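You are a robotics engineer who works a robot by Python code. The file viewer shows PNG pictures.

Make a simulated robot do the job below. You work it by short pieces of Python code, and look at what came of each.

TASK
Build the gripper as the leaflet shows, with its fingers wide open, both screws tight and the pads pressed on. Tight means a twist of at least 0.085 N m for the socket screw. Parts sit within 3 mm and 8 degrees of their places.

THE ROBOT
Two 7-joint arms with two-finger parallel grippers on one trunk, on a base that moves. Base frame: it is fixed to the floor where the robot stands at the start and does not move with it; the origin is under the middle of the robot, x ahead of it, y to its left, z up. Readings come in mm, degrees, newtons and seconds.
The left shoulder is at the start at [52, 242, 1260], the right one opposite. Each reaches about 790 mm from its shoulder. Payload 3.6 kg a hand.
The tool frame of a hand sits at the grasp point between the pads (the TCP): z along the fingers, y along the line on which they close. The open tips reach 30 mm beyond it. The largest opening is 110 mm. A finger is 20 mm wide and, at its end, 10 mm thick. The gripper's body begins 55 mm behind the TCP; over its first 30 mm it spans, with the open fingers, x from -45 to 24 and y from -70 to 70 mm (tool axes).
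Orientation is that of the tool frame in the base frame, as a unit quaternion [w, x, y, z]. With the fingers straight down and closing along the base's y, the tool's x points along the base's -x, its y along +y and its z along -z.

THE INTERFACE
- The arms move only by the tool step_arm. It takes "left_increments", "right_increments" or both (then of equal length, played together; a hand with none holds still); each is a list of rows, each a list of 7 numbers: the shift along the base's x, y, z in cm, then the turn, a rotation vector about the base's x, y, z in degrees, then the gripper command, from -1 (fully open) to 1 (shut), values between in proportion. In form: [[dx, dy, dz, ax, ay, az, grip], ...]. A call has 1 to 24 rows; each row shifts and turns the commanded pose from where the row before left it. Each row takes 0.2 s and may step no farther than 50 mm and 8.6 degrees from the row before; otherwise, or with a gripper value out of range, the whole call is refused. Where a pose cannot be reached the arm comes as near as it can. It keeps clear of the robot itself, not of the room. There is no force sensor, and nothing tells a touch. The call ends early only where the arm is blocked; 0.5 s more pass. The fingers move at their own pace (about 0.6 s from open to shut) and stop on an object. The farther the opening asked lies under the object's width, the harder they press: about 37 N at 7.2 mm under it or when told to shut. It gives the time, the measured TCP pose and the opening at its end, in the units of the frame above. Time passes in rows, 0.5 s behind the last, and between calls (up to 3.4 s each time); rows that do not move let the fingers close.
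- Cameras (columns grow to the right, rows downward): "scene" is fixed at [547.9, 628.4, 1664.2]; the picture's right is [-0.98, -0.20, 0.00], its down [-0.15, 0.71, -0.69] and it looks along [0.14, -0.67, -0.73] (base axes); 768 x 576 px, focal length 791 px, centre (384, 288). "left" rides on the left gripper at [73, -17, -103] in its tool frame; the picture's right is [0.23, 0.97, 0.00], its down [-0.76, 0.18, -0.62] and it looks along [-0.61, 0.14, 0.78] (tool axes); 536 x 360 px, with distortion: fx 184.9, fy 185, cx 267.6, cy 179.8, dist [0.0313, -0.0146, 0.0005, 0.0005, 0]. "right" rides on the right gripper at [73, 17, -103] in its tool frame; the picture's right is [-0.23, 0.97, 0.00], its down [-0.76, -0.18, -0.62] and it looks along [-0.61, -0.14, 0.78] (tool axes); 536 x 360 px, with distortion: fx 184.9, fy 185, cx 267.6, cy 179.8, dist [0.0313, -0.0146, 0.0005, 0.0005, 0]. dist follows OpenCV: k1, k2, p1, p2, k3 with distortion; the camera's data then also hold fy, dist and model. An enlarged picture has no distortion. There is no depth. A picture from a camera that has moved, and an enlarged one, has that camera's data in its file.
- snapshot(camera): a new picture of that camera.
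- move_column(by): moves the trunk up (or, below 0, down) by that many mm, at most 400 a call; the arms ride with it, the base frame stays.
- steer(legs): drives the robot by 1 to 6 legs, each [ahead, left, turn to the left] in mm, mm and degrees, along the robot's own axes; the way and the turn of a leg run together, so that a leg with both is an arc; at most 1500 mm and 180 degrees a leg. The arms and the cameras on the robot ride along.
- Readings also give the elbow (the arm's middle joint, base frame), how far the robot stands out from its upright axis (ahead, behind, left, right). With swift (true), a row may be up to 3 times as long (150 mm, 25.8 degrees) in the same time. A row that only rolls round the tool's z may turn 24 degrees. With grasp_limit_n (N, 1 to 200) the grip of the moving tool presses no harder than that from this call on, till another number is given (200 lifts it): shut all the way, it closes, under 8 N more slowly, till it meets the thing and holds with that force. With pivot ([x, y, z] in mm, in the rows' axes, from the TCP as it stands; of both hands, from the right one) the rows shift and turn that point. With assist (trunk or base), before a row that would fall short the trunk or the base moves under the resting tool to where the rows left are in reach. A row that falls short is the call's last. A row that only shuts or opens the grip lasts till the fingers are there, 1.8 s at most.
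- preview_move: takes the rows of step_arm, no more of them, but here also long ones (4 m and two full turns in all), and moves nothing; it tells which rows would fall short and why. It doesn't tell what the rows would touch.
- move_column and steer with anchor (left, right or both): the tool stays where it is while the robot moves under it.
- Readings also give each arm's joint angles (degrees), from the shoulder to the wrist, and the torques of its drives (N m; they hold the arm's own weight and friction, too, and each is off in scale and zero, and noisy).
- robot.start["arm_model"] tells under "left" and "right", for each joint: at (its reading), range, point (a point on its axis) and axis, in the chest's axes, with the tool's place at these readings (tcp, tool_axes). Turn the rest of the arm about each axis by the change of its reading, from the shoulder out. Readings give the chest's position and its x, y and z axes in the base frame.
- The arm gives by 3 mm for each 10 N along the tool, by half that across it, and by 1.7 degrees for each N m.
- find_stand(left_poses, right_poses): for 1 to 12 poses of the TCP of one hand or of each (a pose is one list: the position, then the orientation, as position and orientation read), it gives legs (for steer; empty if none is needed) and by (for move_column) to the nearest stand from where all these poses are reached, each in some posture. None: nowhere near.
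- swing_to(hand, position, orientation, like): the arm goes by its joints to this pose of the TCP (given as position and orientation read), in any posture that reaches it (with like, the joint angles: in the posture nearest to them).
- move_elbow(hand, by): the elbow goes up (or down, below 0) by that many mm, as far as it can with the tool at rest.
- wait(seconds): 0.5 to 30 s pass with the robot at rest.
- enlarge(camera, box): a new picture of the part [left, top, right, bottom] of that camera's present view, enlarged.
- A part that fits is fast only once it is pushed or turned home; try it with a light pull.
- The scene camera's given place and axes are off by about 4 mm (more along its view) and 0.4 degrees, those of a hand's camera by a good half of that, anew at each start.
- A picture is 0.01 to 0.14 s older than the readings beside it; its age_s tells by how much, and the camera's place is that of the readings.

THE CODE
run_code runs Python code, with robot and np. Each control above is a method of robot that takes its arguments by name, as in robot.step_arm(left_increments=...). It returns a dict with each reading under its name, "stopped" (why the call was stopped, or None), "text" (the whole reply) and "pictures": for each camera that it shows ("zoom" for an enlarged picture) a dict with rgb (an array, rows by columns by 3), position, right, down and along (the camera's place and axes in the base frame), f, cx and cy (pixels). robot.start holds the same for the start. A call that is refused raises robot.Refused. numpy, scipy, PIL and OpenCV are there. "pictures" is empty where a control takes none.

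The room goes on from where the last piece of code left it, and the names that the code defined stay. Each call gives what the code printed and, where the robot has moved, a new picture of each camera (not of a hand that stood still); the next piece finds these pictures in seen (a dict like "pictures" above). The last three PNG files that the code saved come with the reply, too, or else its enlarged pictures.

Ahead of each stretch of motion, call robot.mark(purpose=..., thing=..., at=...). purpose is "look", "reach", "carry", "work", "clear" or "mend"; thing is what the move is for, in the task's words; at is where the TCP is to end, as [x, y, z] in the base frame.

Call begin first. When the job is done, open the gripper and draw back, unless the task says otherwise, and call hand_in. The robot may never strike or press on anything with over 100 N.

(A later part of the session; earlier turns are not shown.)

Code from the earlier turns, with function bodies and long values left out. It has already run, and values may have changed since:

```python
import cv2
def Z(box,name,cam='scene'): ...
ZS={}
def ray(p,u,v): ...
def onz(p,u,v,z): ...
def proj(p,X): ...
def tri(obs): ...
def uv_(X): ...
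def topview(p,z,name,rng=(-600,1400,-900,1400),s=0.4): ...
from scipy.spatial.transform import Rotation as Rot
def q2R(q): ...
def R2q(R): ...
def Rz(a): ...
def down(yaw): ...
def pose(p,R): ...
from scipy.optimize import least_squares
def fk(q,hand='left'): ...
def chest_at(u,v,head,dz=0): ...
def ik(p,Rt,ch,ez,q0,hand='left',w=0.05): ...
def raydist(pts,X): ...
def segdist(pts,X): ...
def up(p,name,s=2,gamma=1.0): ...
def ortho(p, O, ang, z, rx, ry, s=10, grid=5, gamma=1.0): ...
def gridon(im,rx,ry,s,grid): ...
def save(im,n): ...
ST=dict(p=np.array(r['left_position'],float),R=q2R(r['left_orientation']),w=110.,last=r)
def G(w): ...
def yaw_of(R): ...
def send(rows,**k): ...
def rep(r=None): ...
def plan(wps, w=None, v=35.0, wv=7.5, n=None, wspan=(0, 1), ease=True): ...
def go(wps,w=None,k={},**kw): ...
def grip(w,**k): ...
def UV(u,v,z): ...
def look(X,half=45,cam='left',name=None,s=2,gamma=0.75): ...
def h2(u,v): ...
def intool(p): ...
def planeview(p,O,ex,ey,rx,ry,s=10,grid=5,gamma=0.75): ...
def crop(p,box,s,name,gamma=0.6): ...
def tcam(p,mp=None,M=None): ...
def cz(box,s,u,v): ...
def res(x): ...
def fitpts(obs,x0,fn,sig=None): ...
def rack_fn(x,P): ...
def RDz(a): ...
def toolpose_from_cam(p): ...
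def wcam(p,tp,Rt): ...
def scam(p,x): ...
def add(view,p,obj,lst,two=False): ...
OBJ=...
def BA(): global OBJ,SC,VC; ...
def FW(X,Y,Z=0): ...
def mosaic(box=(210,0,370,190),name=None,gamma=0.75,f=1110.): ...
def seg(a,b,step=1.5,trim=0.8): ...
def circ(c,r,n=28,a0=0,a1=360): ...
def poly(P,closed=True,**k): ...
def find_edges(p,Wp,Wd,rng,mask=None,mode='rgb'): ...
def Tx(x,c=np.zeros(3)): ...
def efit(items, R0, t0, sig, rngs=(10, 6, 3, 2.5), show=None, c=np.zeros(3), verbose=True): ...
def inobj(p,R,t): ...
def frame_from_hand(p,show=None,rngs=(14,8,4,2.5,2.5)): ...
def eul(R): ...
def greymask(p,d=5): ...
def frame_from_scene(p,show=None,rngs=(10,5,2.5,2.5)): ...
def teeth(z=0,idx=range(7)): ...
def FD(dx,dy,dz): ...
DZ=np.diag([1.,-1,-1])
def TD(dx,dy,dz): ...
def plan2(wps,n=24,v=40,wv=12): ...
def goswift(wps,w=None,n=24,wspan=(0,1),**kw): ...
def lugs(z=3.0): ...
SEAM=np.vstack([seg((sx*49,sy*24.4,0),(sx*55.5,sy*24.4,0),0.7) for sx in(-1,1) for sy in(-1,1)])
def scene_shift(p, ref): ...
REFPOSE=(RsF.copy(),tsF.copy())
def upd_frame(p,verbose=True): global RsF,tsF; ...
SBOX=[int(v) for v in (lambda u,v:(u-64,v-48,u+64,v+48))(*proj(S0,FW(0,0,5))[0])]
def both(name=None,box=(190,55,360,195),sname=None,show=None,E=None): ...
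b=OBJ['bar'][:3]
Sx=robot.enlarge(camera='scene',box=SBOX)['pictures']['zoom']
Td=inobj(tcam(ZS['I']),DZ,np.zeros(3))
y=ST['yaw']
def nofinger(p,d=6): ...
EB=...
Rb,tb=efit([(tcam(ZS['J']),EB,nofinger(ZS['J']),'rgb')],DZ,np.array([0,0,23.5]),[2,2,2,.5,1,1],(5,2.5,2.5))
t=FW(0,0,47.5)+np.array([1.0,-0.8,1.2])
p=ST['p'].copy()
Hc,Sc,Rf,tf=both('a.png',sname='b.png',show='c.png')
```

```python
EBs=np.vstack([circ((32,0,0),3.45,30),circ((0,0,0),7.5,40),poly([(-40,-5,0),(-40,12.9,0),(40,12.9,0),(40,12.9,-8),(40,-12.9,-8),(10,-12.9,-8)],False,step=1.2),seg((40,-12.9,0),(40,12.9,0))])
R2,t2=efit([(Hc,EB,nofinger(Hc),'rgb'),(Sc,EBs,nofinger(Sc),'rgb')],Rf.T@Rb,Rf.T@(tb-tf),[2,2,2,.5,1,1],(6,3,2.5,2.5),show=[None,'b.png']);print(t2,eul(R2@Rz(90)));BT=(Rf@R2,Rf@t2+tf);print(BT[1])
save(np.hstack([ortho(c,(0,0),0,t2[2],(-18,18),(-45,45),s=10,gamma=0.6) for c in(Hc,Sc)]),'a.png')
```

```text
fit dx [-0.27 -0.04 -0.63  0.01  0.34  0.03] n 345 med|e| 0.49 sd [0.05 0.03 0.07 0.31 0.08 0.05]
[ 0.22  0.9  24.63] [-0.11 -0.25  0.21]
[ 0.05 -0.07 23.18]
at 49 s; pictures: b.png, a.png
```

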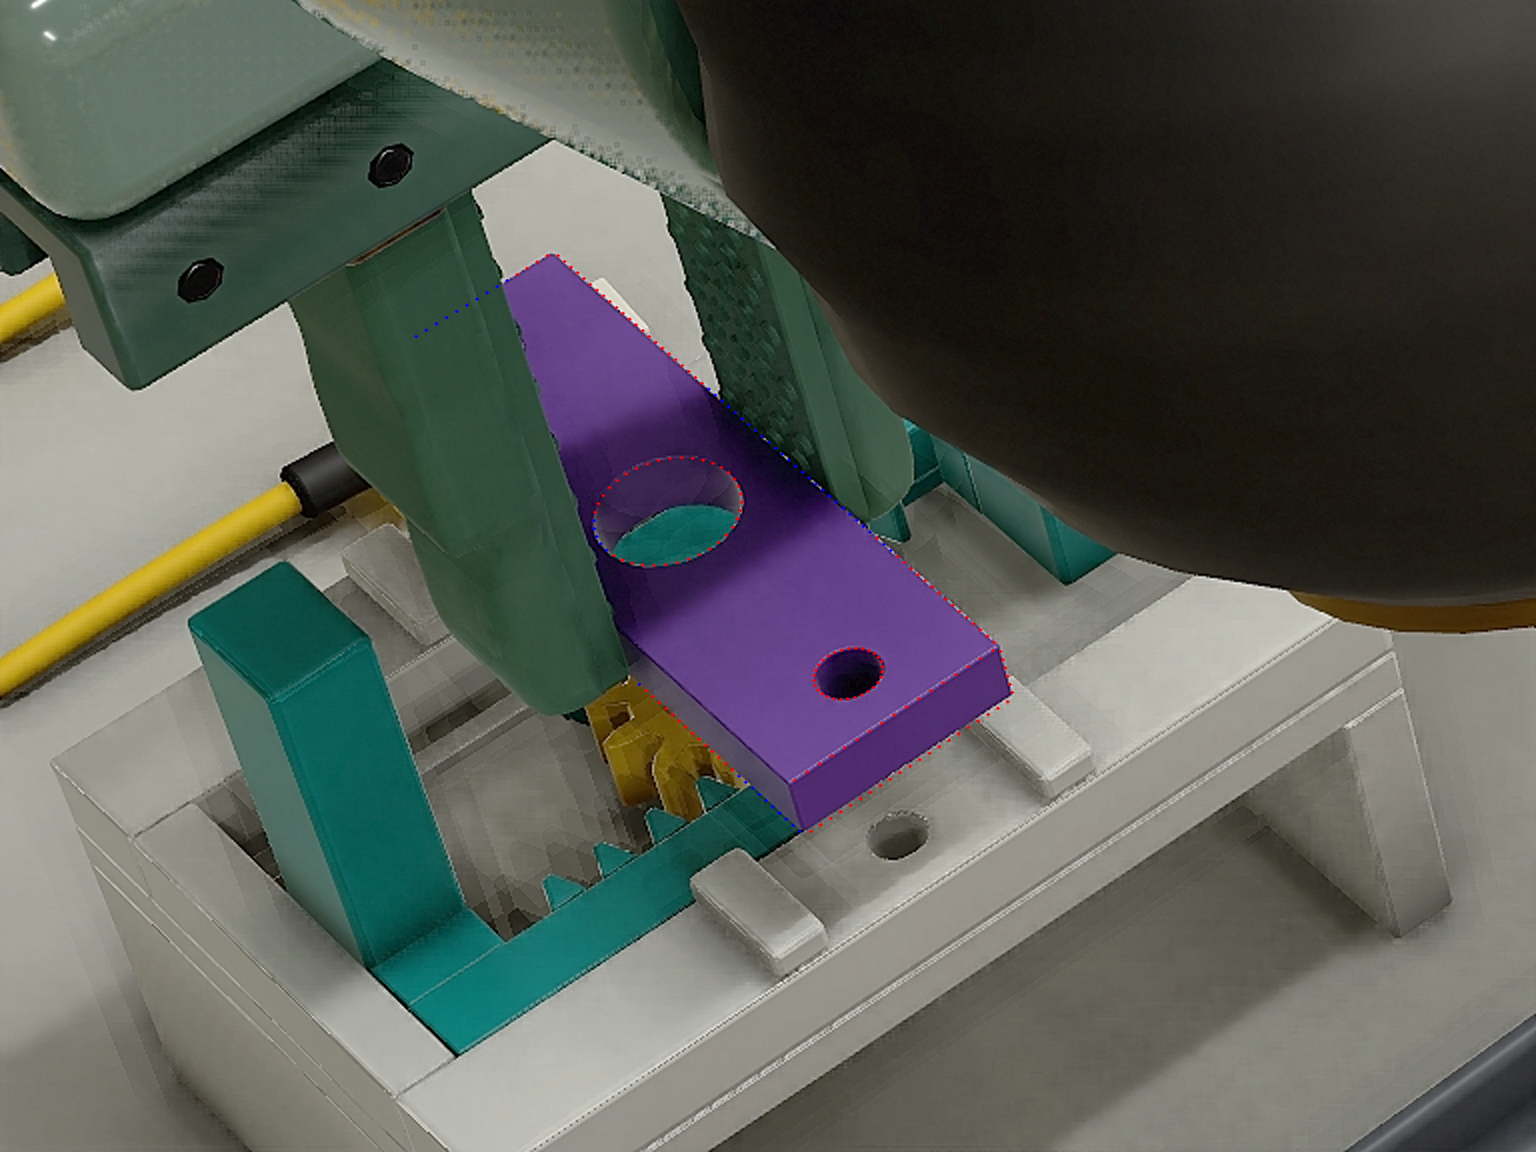

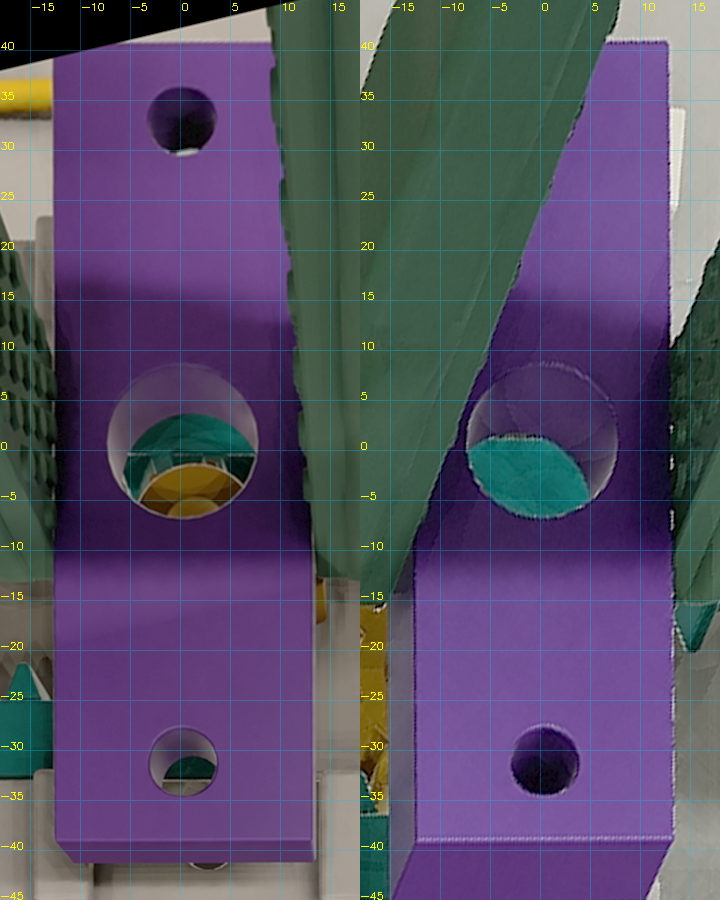

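```python
p=ST['p'].copy();y=ST['yaw']
go([list(p+FD(-0.2,-1.0,-3))+[y-0.15],list(p+FD(-0.2,-1.0,-8))+[y-0.15]],v=3)
Hc,Sc,Rf,tf=both('a.png',sname='b.png')
print('bar in frame',Rf.T@(BT[1]-tf),eul(Rf.T@BT[0]@Rz(90)))
```

```text
t 50.0 pos [960.1  41.3 950.3] err [ 0.13  0.01 -0.95] rot err [-0.28 -0.16  0.34] open 24.9 
 q [88.8, 75.0, -105.2, 76.6, 116.8, -81.4, 39.9] tq [11.58, 2.79, 8.04, -1.88, 0.14, -0.17, -0.01] elbow [ 510.  607. 1243.]
frame shift [0.27 0.51] deg -0.25 res 0.0 [0.35 0.79 0.27 0.86]
n 112 tool in frame [-0.43 -0.62 39.18] tool z [0.09 0.51] tool x heading -90.01
bar in frame [-0.32 -0.47 16.  ] [-0.1  -0.36  0.19]
at 50 s; pictures: scene, left, a.png, b.png
```

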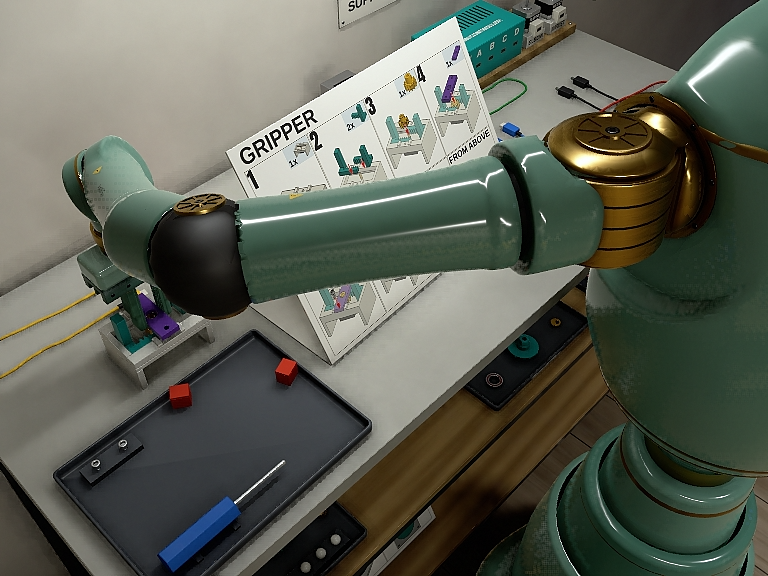

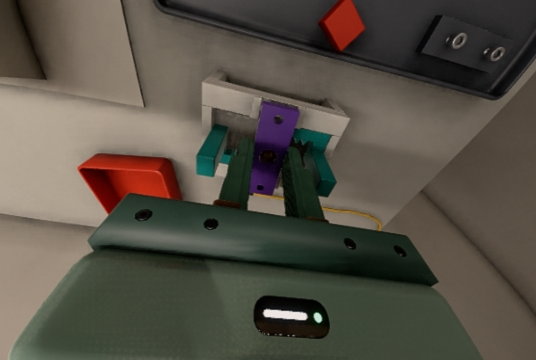

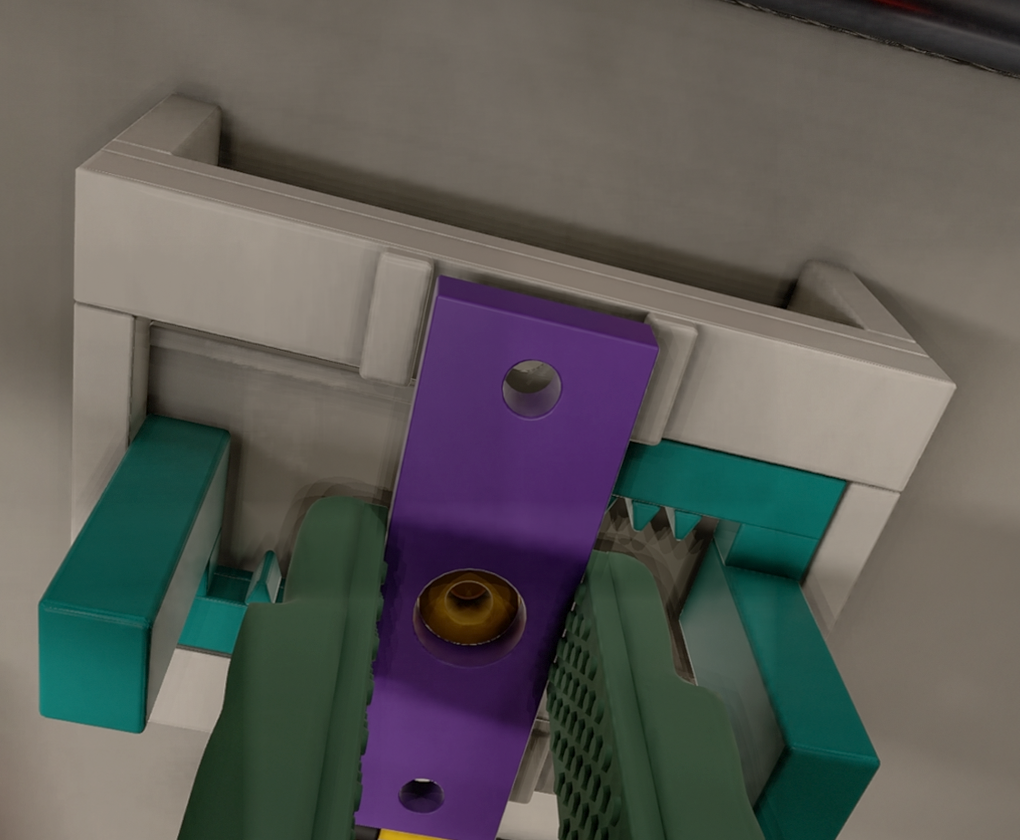

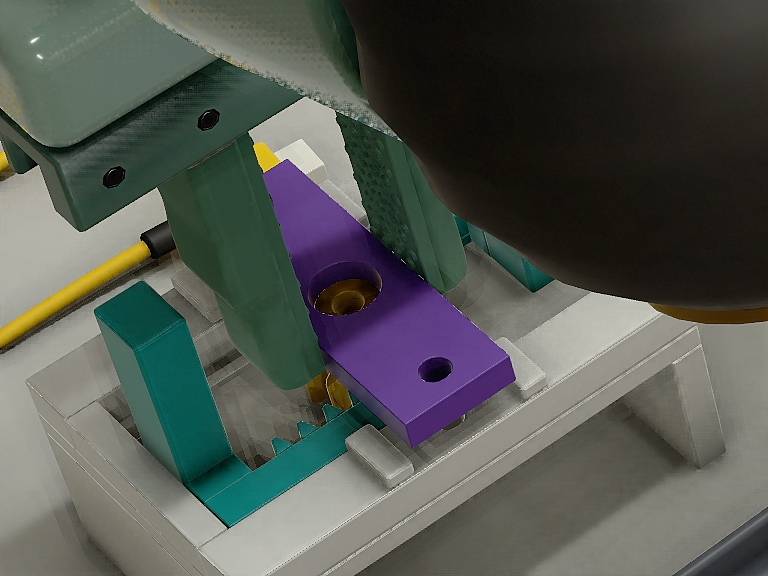

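```python
p=ST['p'].copy();y=ST['yaw']
go([list(p+FD(0.3,0.35,-3.5))+[y-0.1],list(p+FD(0.3,0.35,-8.6))+[y-0.1]],v=3)
Hc,Sc,Rf,tf=both('a.png',sname='b.png')
tb2=Rf.T@(BT[1]-tf);print('bar in frame',tb2,eul(Rf.T@BT[0]@Rz(90)))
save(np.hstack([ortho(c,(0,0),0,tb2[2],(-22,22),(-45,45),s=10,gamma=0.6) for c in(Hc,Sc)]),'c.png')
```

```text
t 50.9 pos [959.9  40.1 943. ] err [-0.2  -0.74  0.35] rot err [ 0.    0.   -0.14] open 24.9 
 q [87.6, 74.3, -105.3, 75.6, 116.7, -80.1, 38.7] tq [9.71, 2.15, 7.1, -1.67, 0.07, 0.11, -0.03] elbow [ 513.  610. 1239.]
frame shift [0.18 0.63] deg -0.12 res 0.02 [0.36 0.9  0.59 0.88]
n 109 tool in frame [ 0.14 -0.11 31.38] tool z [-0.05  0.39] tool x heading -90.38
bar in frame [ 0.19 -0.    8.2 ] [-0.22 -0.21 -0.18]
at 51 s; pictures: scene, left, a.png, b.png, c.png
```

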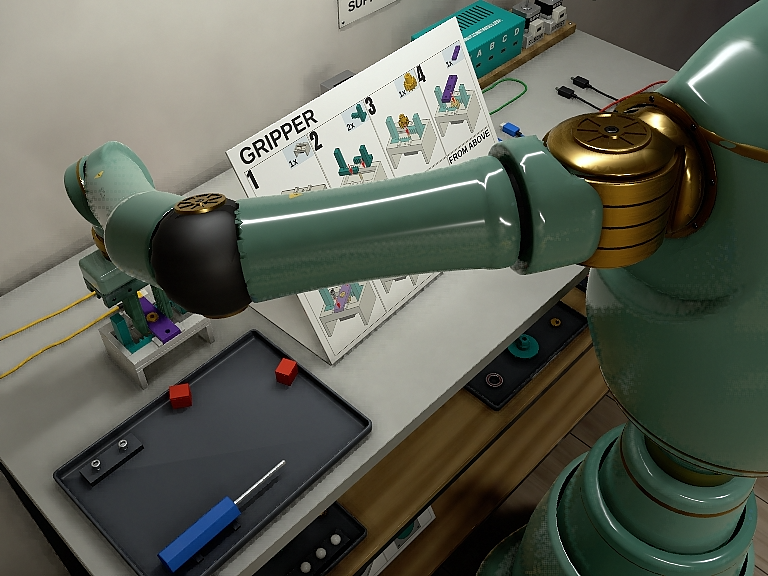

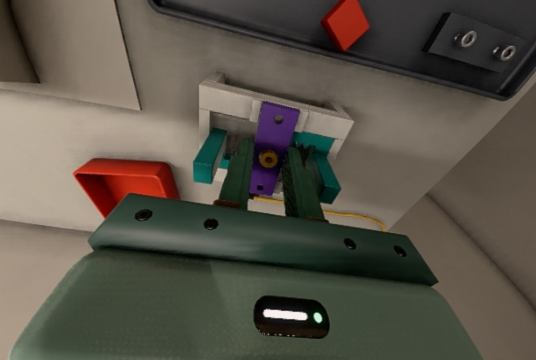

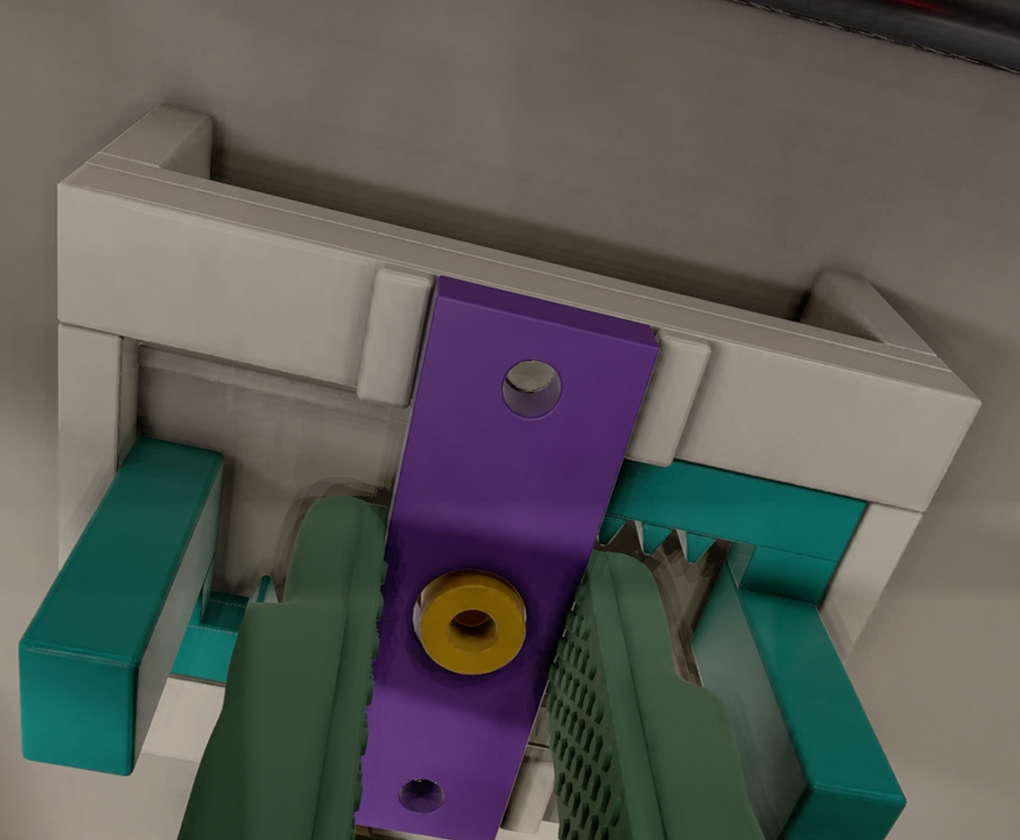

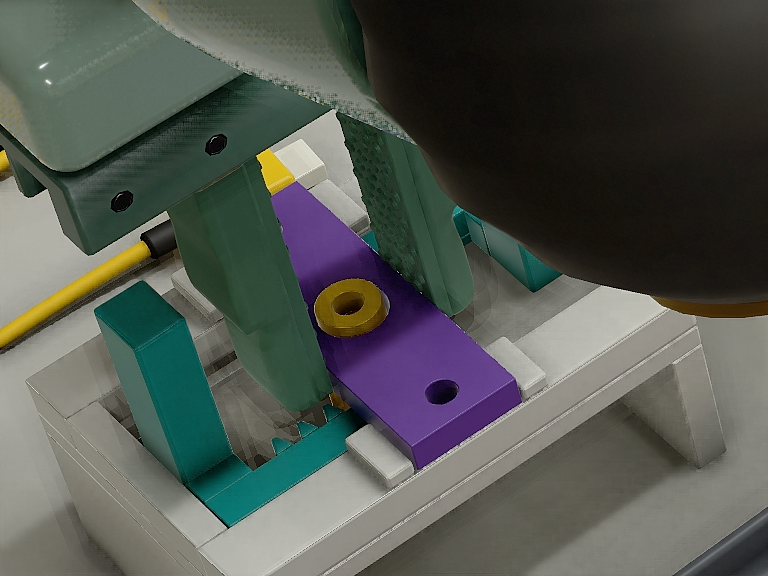

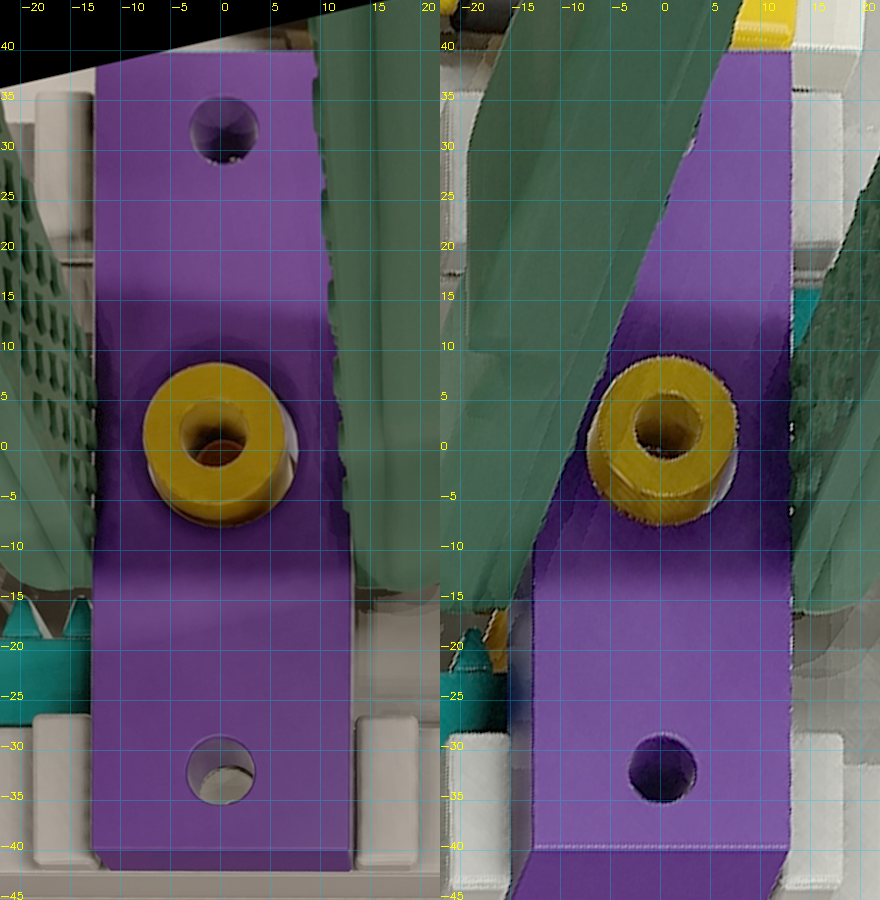

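```python
robot.mark(purpose='clear',thing='cover bar',at=[950,60,990])
send([[0,0,0,0,0,0,G(33)]]);ST['w']=33
s1=OBJ['s1'][:3];p=ST['p'].copy()
robot.mark(purpose='reach',thing='first screw',at=[float(s1[0]),float(s1[1]),905.3])
go([[p[0],p[1],968,-30],list(FW(-10,-45,80))+[10],[930,170,965,70],[s1[0]+1.3,s1[1]-1.3,925,90]],22,v=30,wv=8.3,wspan=(0.3,0.9))
ZS['K']=mosaic((215,90,330,190),'a.png')
Sx=robot.enlarge(camera='scene',box=SBOX)['pictures']['zoom'];up(Sx,'b.png',1,0.75);ZS['K_S']=Sx
Td=inobj(tcam(ZS['K']),DZ,np.zeros(3));tp=toolpose_from_cam(ZS['K'])[0];print(tp);save(ortho(Td,(0,0),0,880.3-tp[2],(-15,15),(-12,12),s=30,grid=1,gamma=0.7),'c.png')
```

```text
t 55.9 pos [938.  199.8 924.4] err [-0.82  1.49 -0.6 ] rot err [-0.08  0.08  0.32] open 21.6 
 q [82.6, 93.8, -106.3, 80.2, 116.5, -72.7, 143.1] tq [5.25, 4.36, 7.68, -2.02, 0.16, -0.16, -0.04] elbow [ 416.  653. 1247.]
[938.51 199.7  923.18]
at 56 s; pictures: scene, left, a.png, b.png, c.png
```

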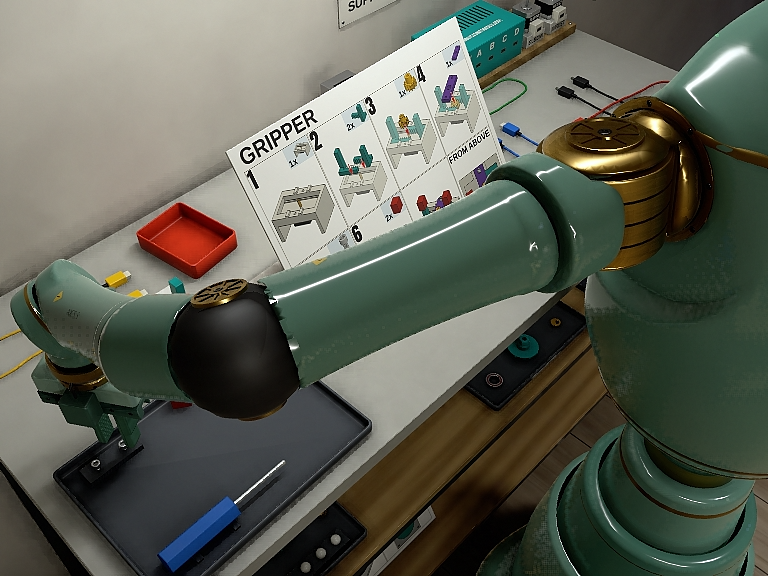

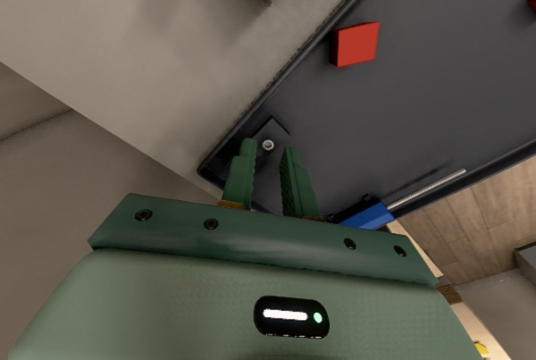

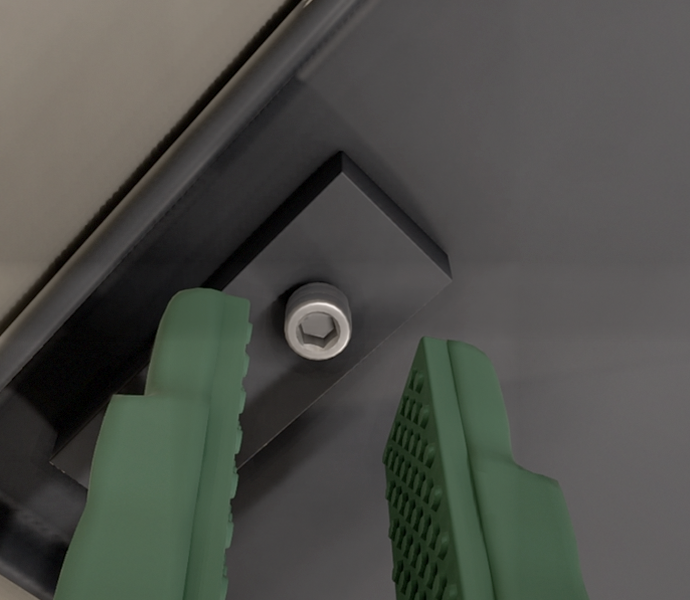

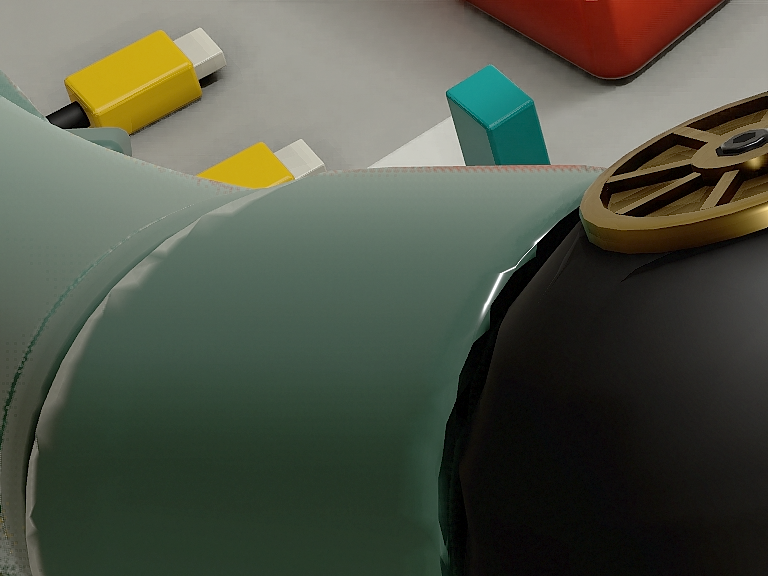

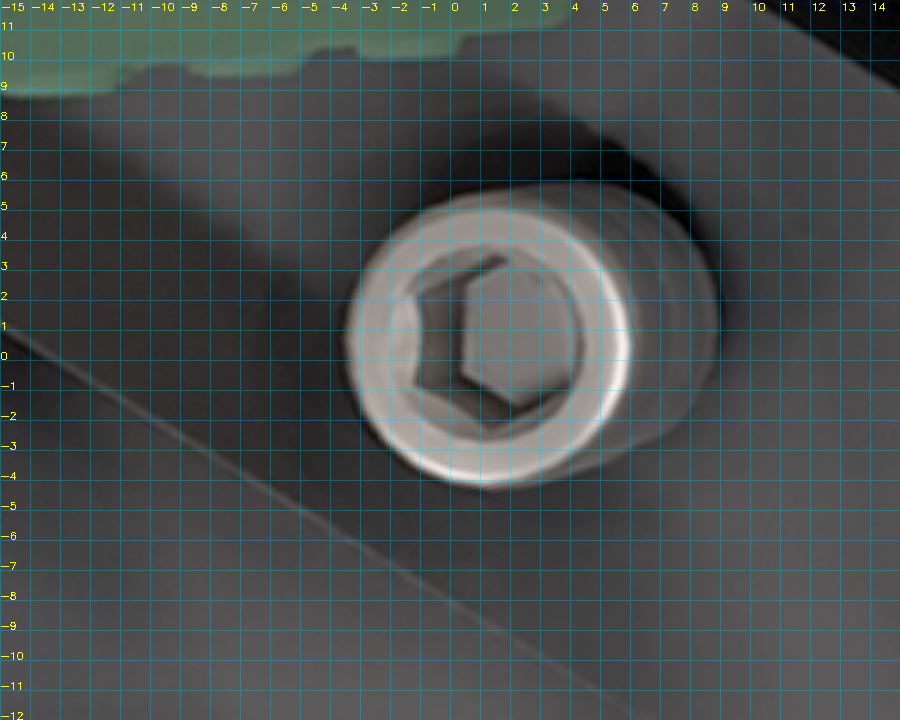

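```python
Ss=scam(ZS['screws'],SC);Aw2=wcam(ZS['A_screws'],toolpose_from_cam(ZS['A_screws'])[0]+VC['A'][:3],Rot.from_rotvec(np.radians(VC['A'][3:])).as_matrix()@toolpose_from_cam(ZS['A_screws'])[1])
print(tri([(Ss,584,209),(Aw2,272,149)]),tri([(Ss,210,490),(Aw2,457,136)]))
zp=871
Cn=np.array([onz(Ss,*uv,zp) for uv in[(584,209),(501,128),(124,402),(210,490)]]);print(Cn,[np.linalg.norm(Cn[i]-Cn[(i+1)%4]) for i in range(4)])
T=tcam(ZS['K']);tp,Rt=toolpose_from_cam(ZS['K'])
obs=[(T,(452,277),Cn[0]),(T,(343,172),Cn[1]),(T,(50,463),Cn[2]),(T,(317.5,330.5),OBJ['s1'][:3])]
x,e=fitpts(obs,np.r_[tp,0.],lambda x,P:(Rz(x[3])@Rt).T@(P-x[:3]));print(x,e,(Rz(x[3])@Rt).T@(OBJ['s1'][:3]-x[:3]))
ZS['K_S2']=look(OBJ['s1'][:3]+[0,0,10],50,cam='scene',name='a.png',gamma=0.6)
```

```text
(array([918.72, 190.96, 871.57]), [0.15, 0.15]) (array([955.12, 250.23, 870.99]), [0.29, 0.29])
[[919.15 190.59 871.  ]
 [938.75 178.9  871.  ]
 [975.73 238.48 871.  ]
 [955.45 250.12 871.  ]] [np.float64(22.819570667493974), np.float64(70.11685028362967), np.float64(23.38543890551745), np.float64(69.71758794258184)]
[937.28 200.51 923.41  -0.58] [-1.04 -1.74 -0.07  0.06 -0.5  -0.62  1.52  2.17] [ 0.94 -0.29 43.08]
at 56 s; pictures: a.png
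```

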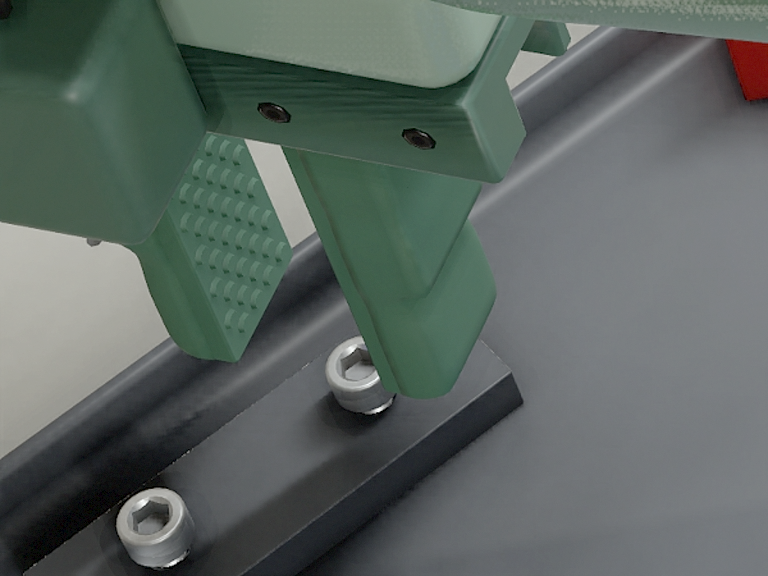

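```python
Sk=scam(ZS['K_S2'],SC);s1=onz(Ss,441,205,880.3);print(s1)
def rs(x): return np.r_[proj(Sk,x+Rt@[-10.1,-11.95,30])[0]-(238,362),proj(Sk,x+Rt@[10.1,-11.95,30])[0]-(293,254),proj(T,Rt.T@(s1-x))[0]-(317.5,330.5)]
s=least_squares(rs,tp);print(s.x,s.fun,Rt.T@(s1-s.x))
print(proj(T,DZ@[1.25,0.6,-42.9]))
```

```text
[937.48 199.67 880.3 ]
[936.85 200.54 923.79] [-2.28  2.83  1.24 -2.7  -1.07  0.46] [ 0.91 -0.68 43.49]
[[317.45 330.94]]
at 56 s; pictures: none, as the robot has not moved
```

```python
p=ST['p'].copy();y=ST['yaw']
go([list(p+TD(0.9,-0.65,9))+[y],list(p+TD(0.9,-0.65,18.2))+[y]],v=7)
ZS['M']=mosaic((225,110,320,190),'a.png');ZS['M_S']=look(s1+[0,0,10],50,cam='scene',name='b.png',gamma=0.6)
Td=inobj(tcam(ZS['M']),DZ,np.zeros(3));print(toolpose_from_cam(ZS['M'])[0]);save(ortho(Td,(0,0),0,-25.2,(-15,15),(-12,12),s=30,grid=1,gamma=0.7),'c.png')
```

```text
t 57.1 pos [938.4 197.5 906.1] err [-1.07  0.09 -0.7 ] rot err [-0.08  0.08  0.24] open 21.6 
 q [80.6, 91.6, -107.9, 78.2, 116.7, -68.5, 141.2] tq [5.27, 4.92, 7.0, -2.38, 0.18, -0.01, -0.04] elbow [ 424.  647. 1244.]
[939.07 197.58 904.86]
at 57 s; pictures: scene, left, a.png, b.png, c.png
```

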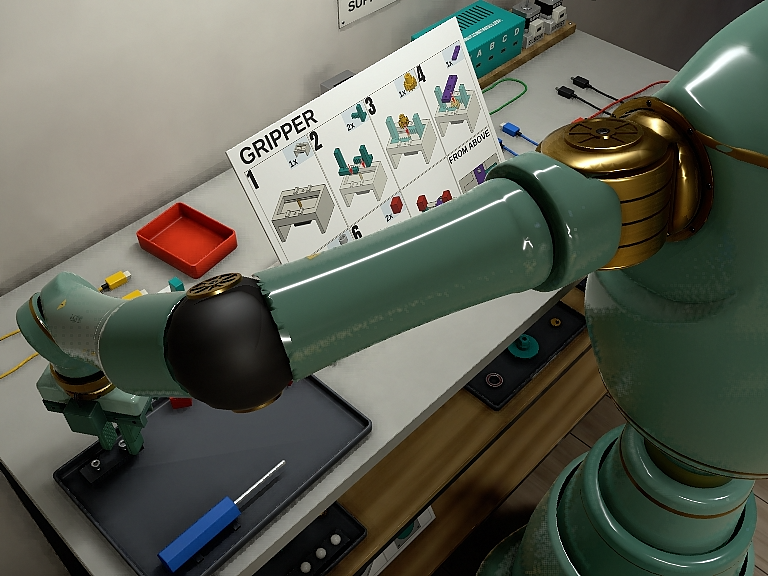

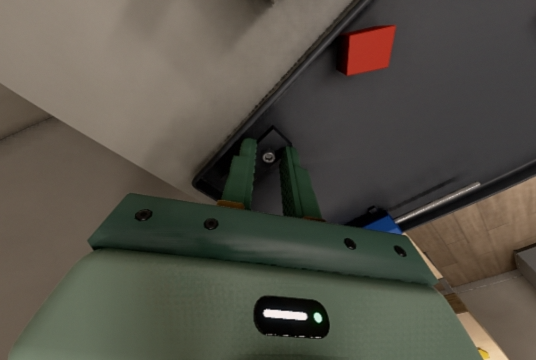

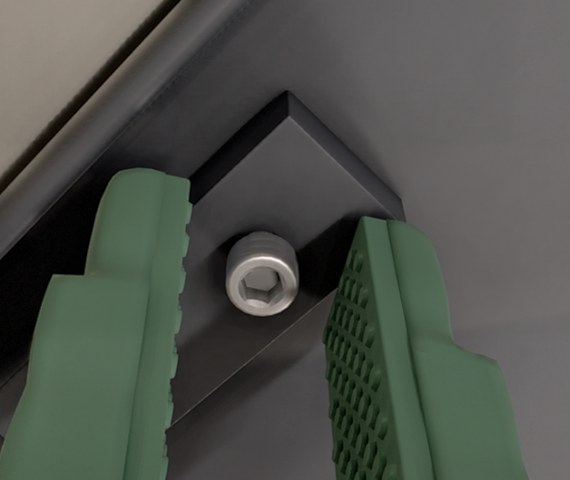

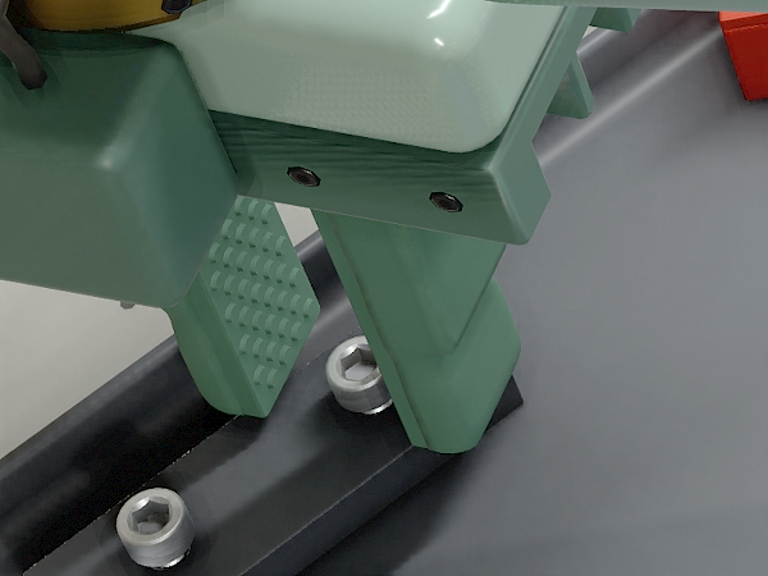

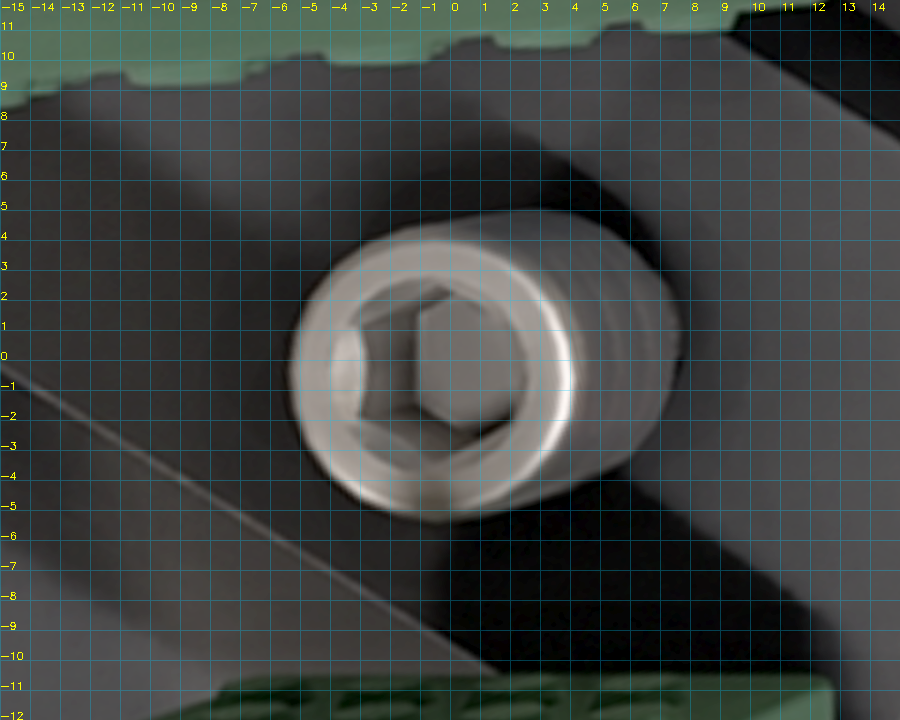

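```python
Sk=scam(ZS['M_S'],SC);T=tcam(ZS['M']);tp,Rt=toolpose_from_cam(ZS['M']);hc=proj(T,DZ@[-0.6,-0.42,-25.2])[0]
def rs(x): return np.r_[proj(Sk,x+Rt@[-10.1,-11.95,30])[0]-(266,417),proj(Sk,x+Rt@[10.1,-11.95,30])[0]-(321,308),proj(T,Rt.T@(s1-x))[0]-hc]
s=least_squares(rs,tp);d=Rt.T@(s1-s.x);print(s.x,s.fun,d)
m=TD(d[0],d[1],0)
send([[*(m/10),0,0,0,G(15)],[0,0,0,0,0,0,1]]);ST['p']+=m;ST['w']=0;rep()
ZS['N']=mosaic((225,110,320,190),'a.png');ZS['N_S']=look(s1+[0,0,10],50,cam='scene',name='b.png',gamma=0.6)
Td=inobj(tcam(ZS['N']),DZ,np.zeros(3));save(ortho(Td,(0,0),0,-d[2],(-15,15),(-12,12),s=30,grid=1,gamma=0.7),'c.png')
```

```text
[937.88 198.76 905.88] [-1.5   1.83  0.67 -1.75 -0.77  0.31] [-0.9   0.38 25.58]
t 58.0 pos [938.7 197.5 906.1] err [-0.38 -0.81 -0.7 ] rot err [0.   0.   0.24] open 9.0 
 q [80.5, 91.7, -107.9, 78.3, 116.7, -68.4, 141.1] tq [5.65, 5.46, 7.21, -2.0, 0.09, -0.15, 0.03] elbow [ 424.  647. 1244.]
at 58 s; pictures: scene, left, a.png, b.png, c.png
```

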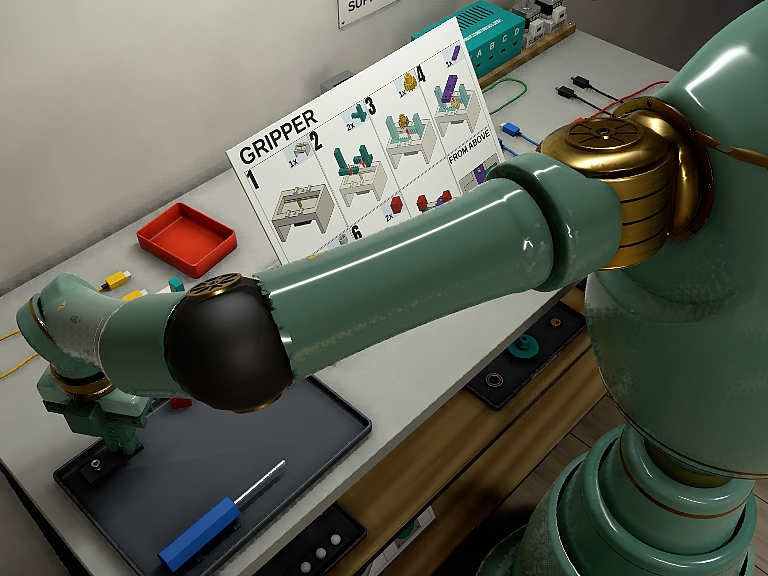

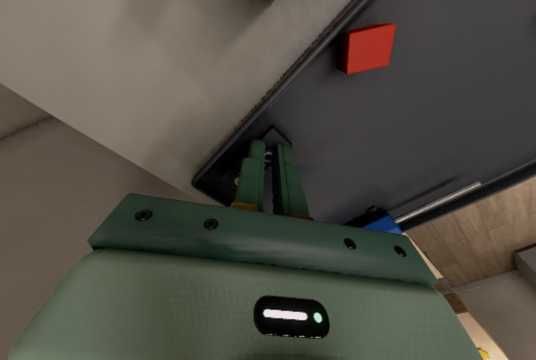

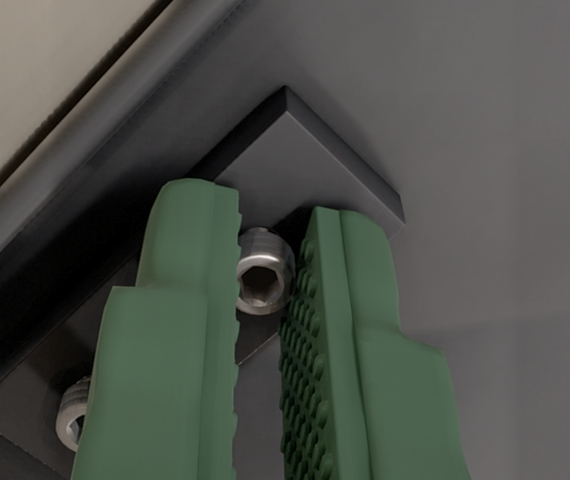

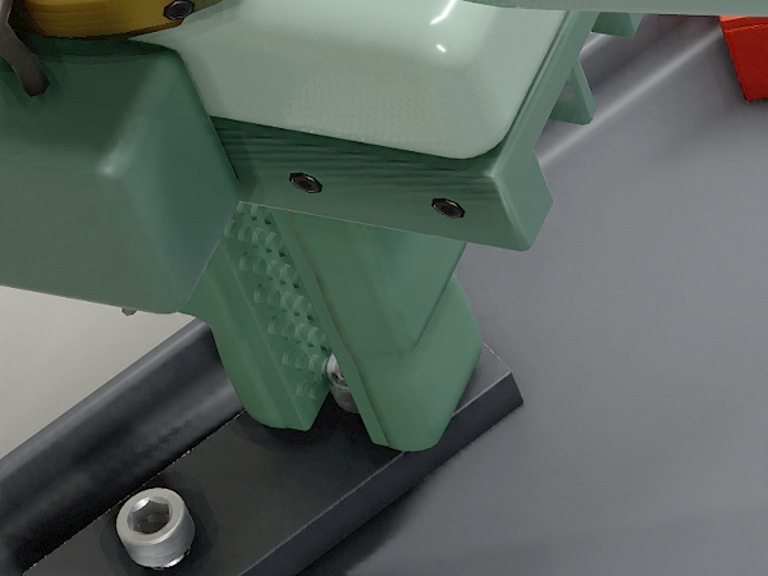

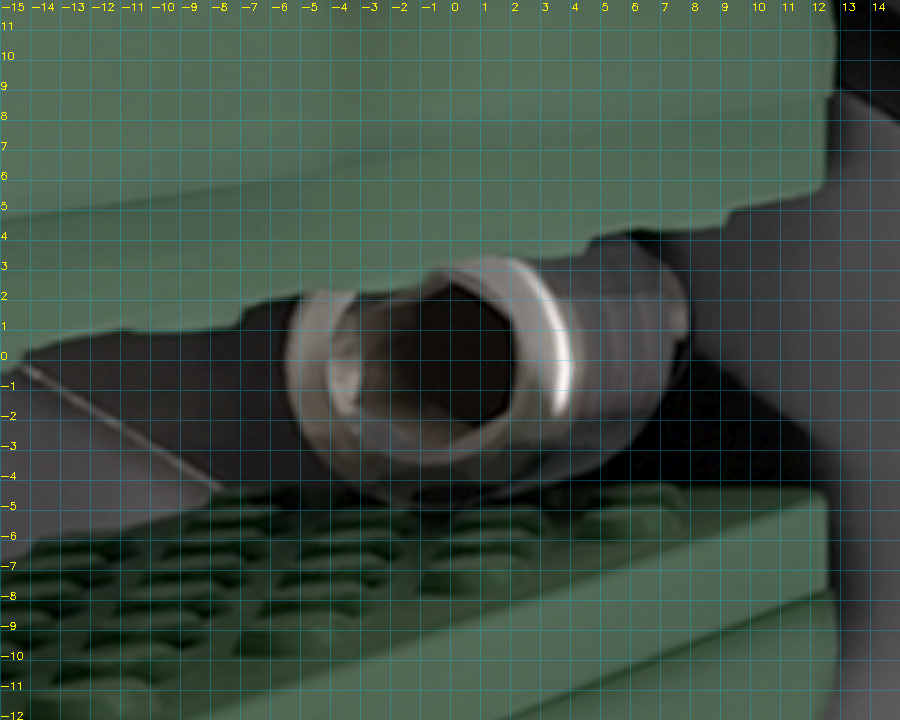

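```python
OBJ['frame']=np.r_[REFPOSE[1]+REFPOSE[0]@[0.25,0.63,0],-122.6]
t=FW(0,-32,56)+np.array([1.2,-0.3,1.0]);p=ST['p'].copy()
robot.mark(purpose='carry',thing='first screw',at=[float(t[0]),float(t[1]),953])
go([[p[0],p[1],p[2]+8,90],[p[0],p[1],p[2]+22,90],list(FW(-60,-66,66))+[90],list(FW(-10,-38,66))+[90],list(t)+[90]],v=22)
EF2=np.vstack([seg((x0,y,0),(x1,y,0)) for y in(-40,40) for x0,x1 in((-56,-22),(22,56))]+[seg((x,-40,0),(x,40,0)) for x in(-56,56)]+[SEAM])
Hc,Sc,Rf,tf=both('a.png',box=(175,20,335,190),sname='b.png',show='c.png',E=EF2)
```

```text
t 60.7 pos [934.1  57.4 967. ] err [ 0.16 -0.95 -0.55] rot err [0.   0.16 0.24] open 9.0 
 q [83.8, 82.3, -95.5, 87.3, 114.7, -87.0, 168.6] tq [9.66, 4.59, 8.31, -1.14, 0.11, -0.13, -0.01] elbow [ 476.  630. 1238.]
frame shift [-0.14  0.55] deg -0.08 res 0.0 [0.39 0.67 0.13 0.59]
n 136 tool in frame [ -0.35 -32.51  55.02] tool z [-0.11 -0.2 ] tool x heading 32.83
at 61 s; pictures: scene, left, a.png, b.png, c.png
```

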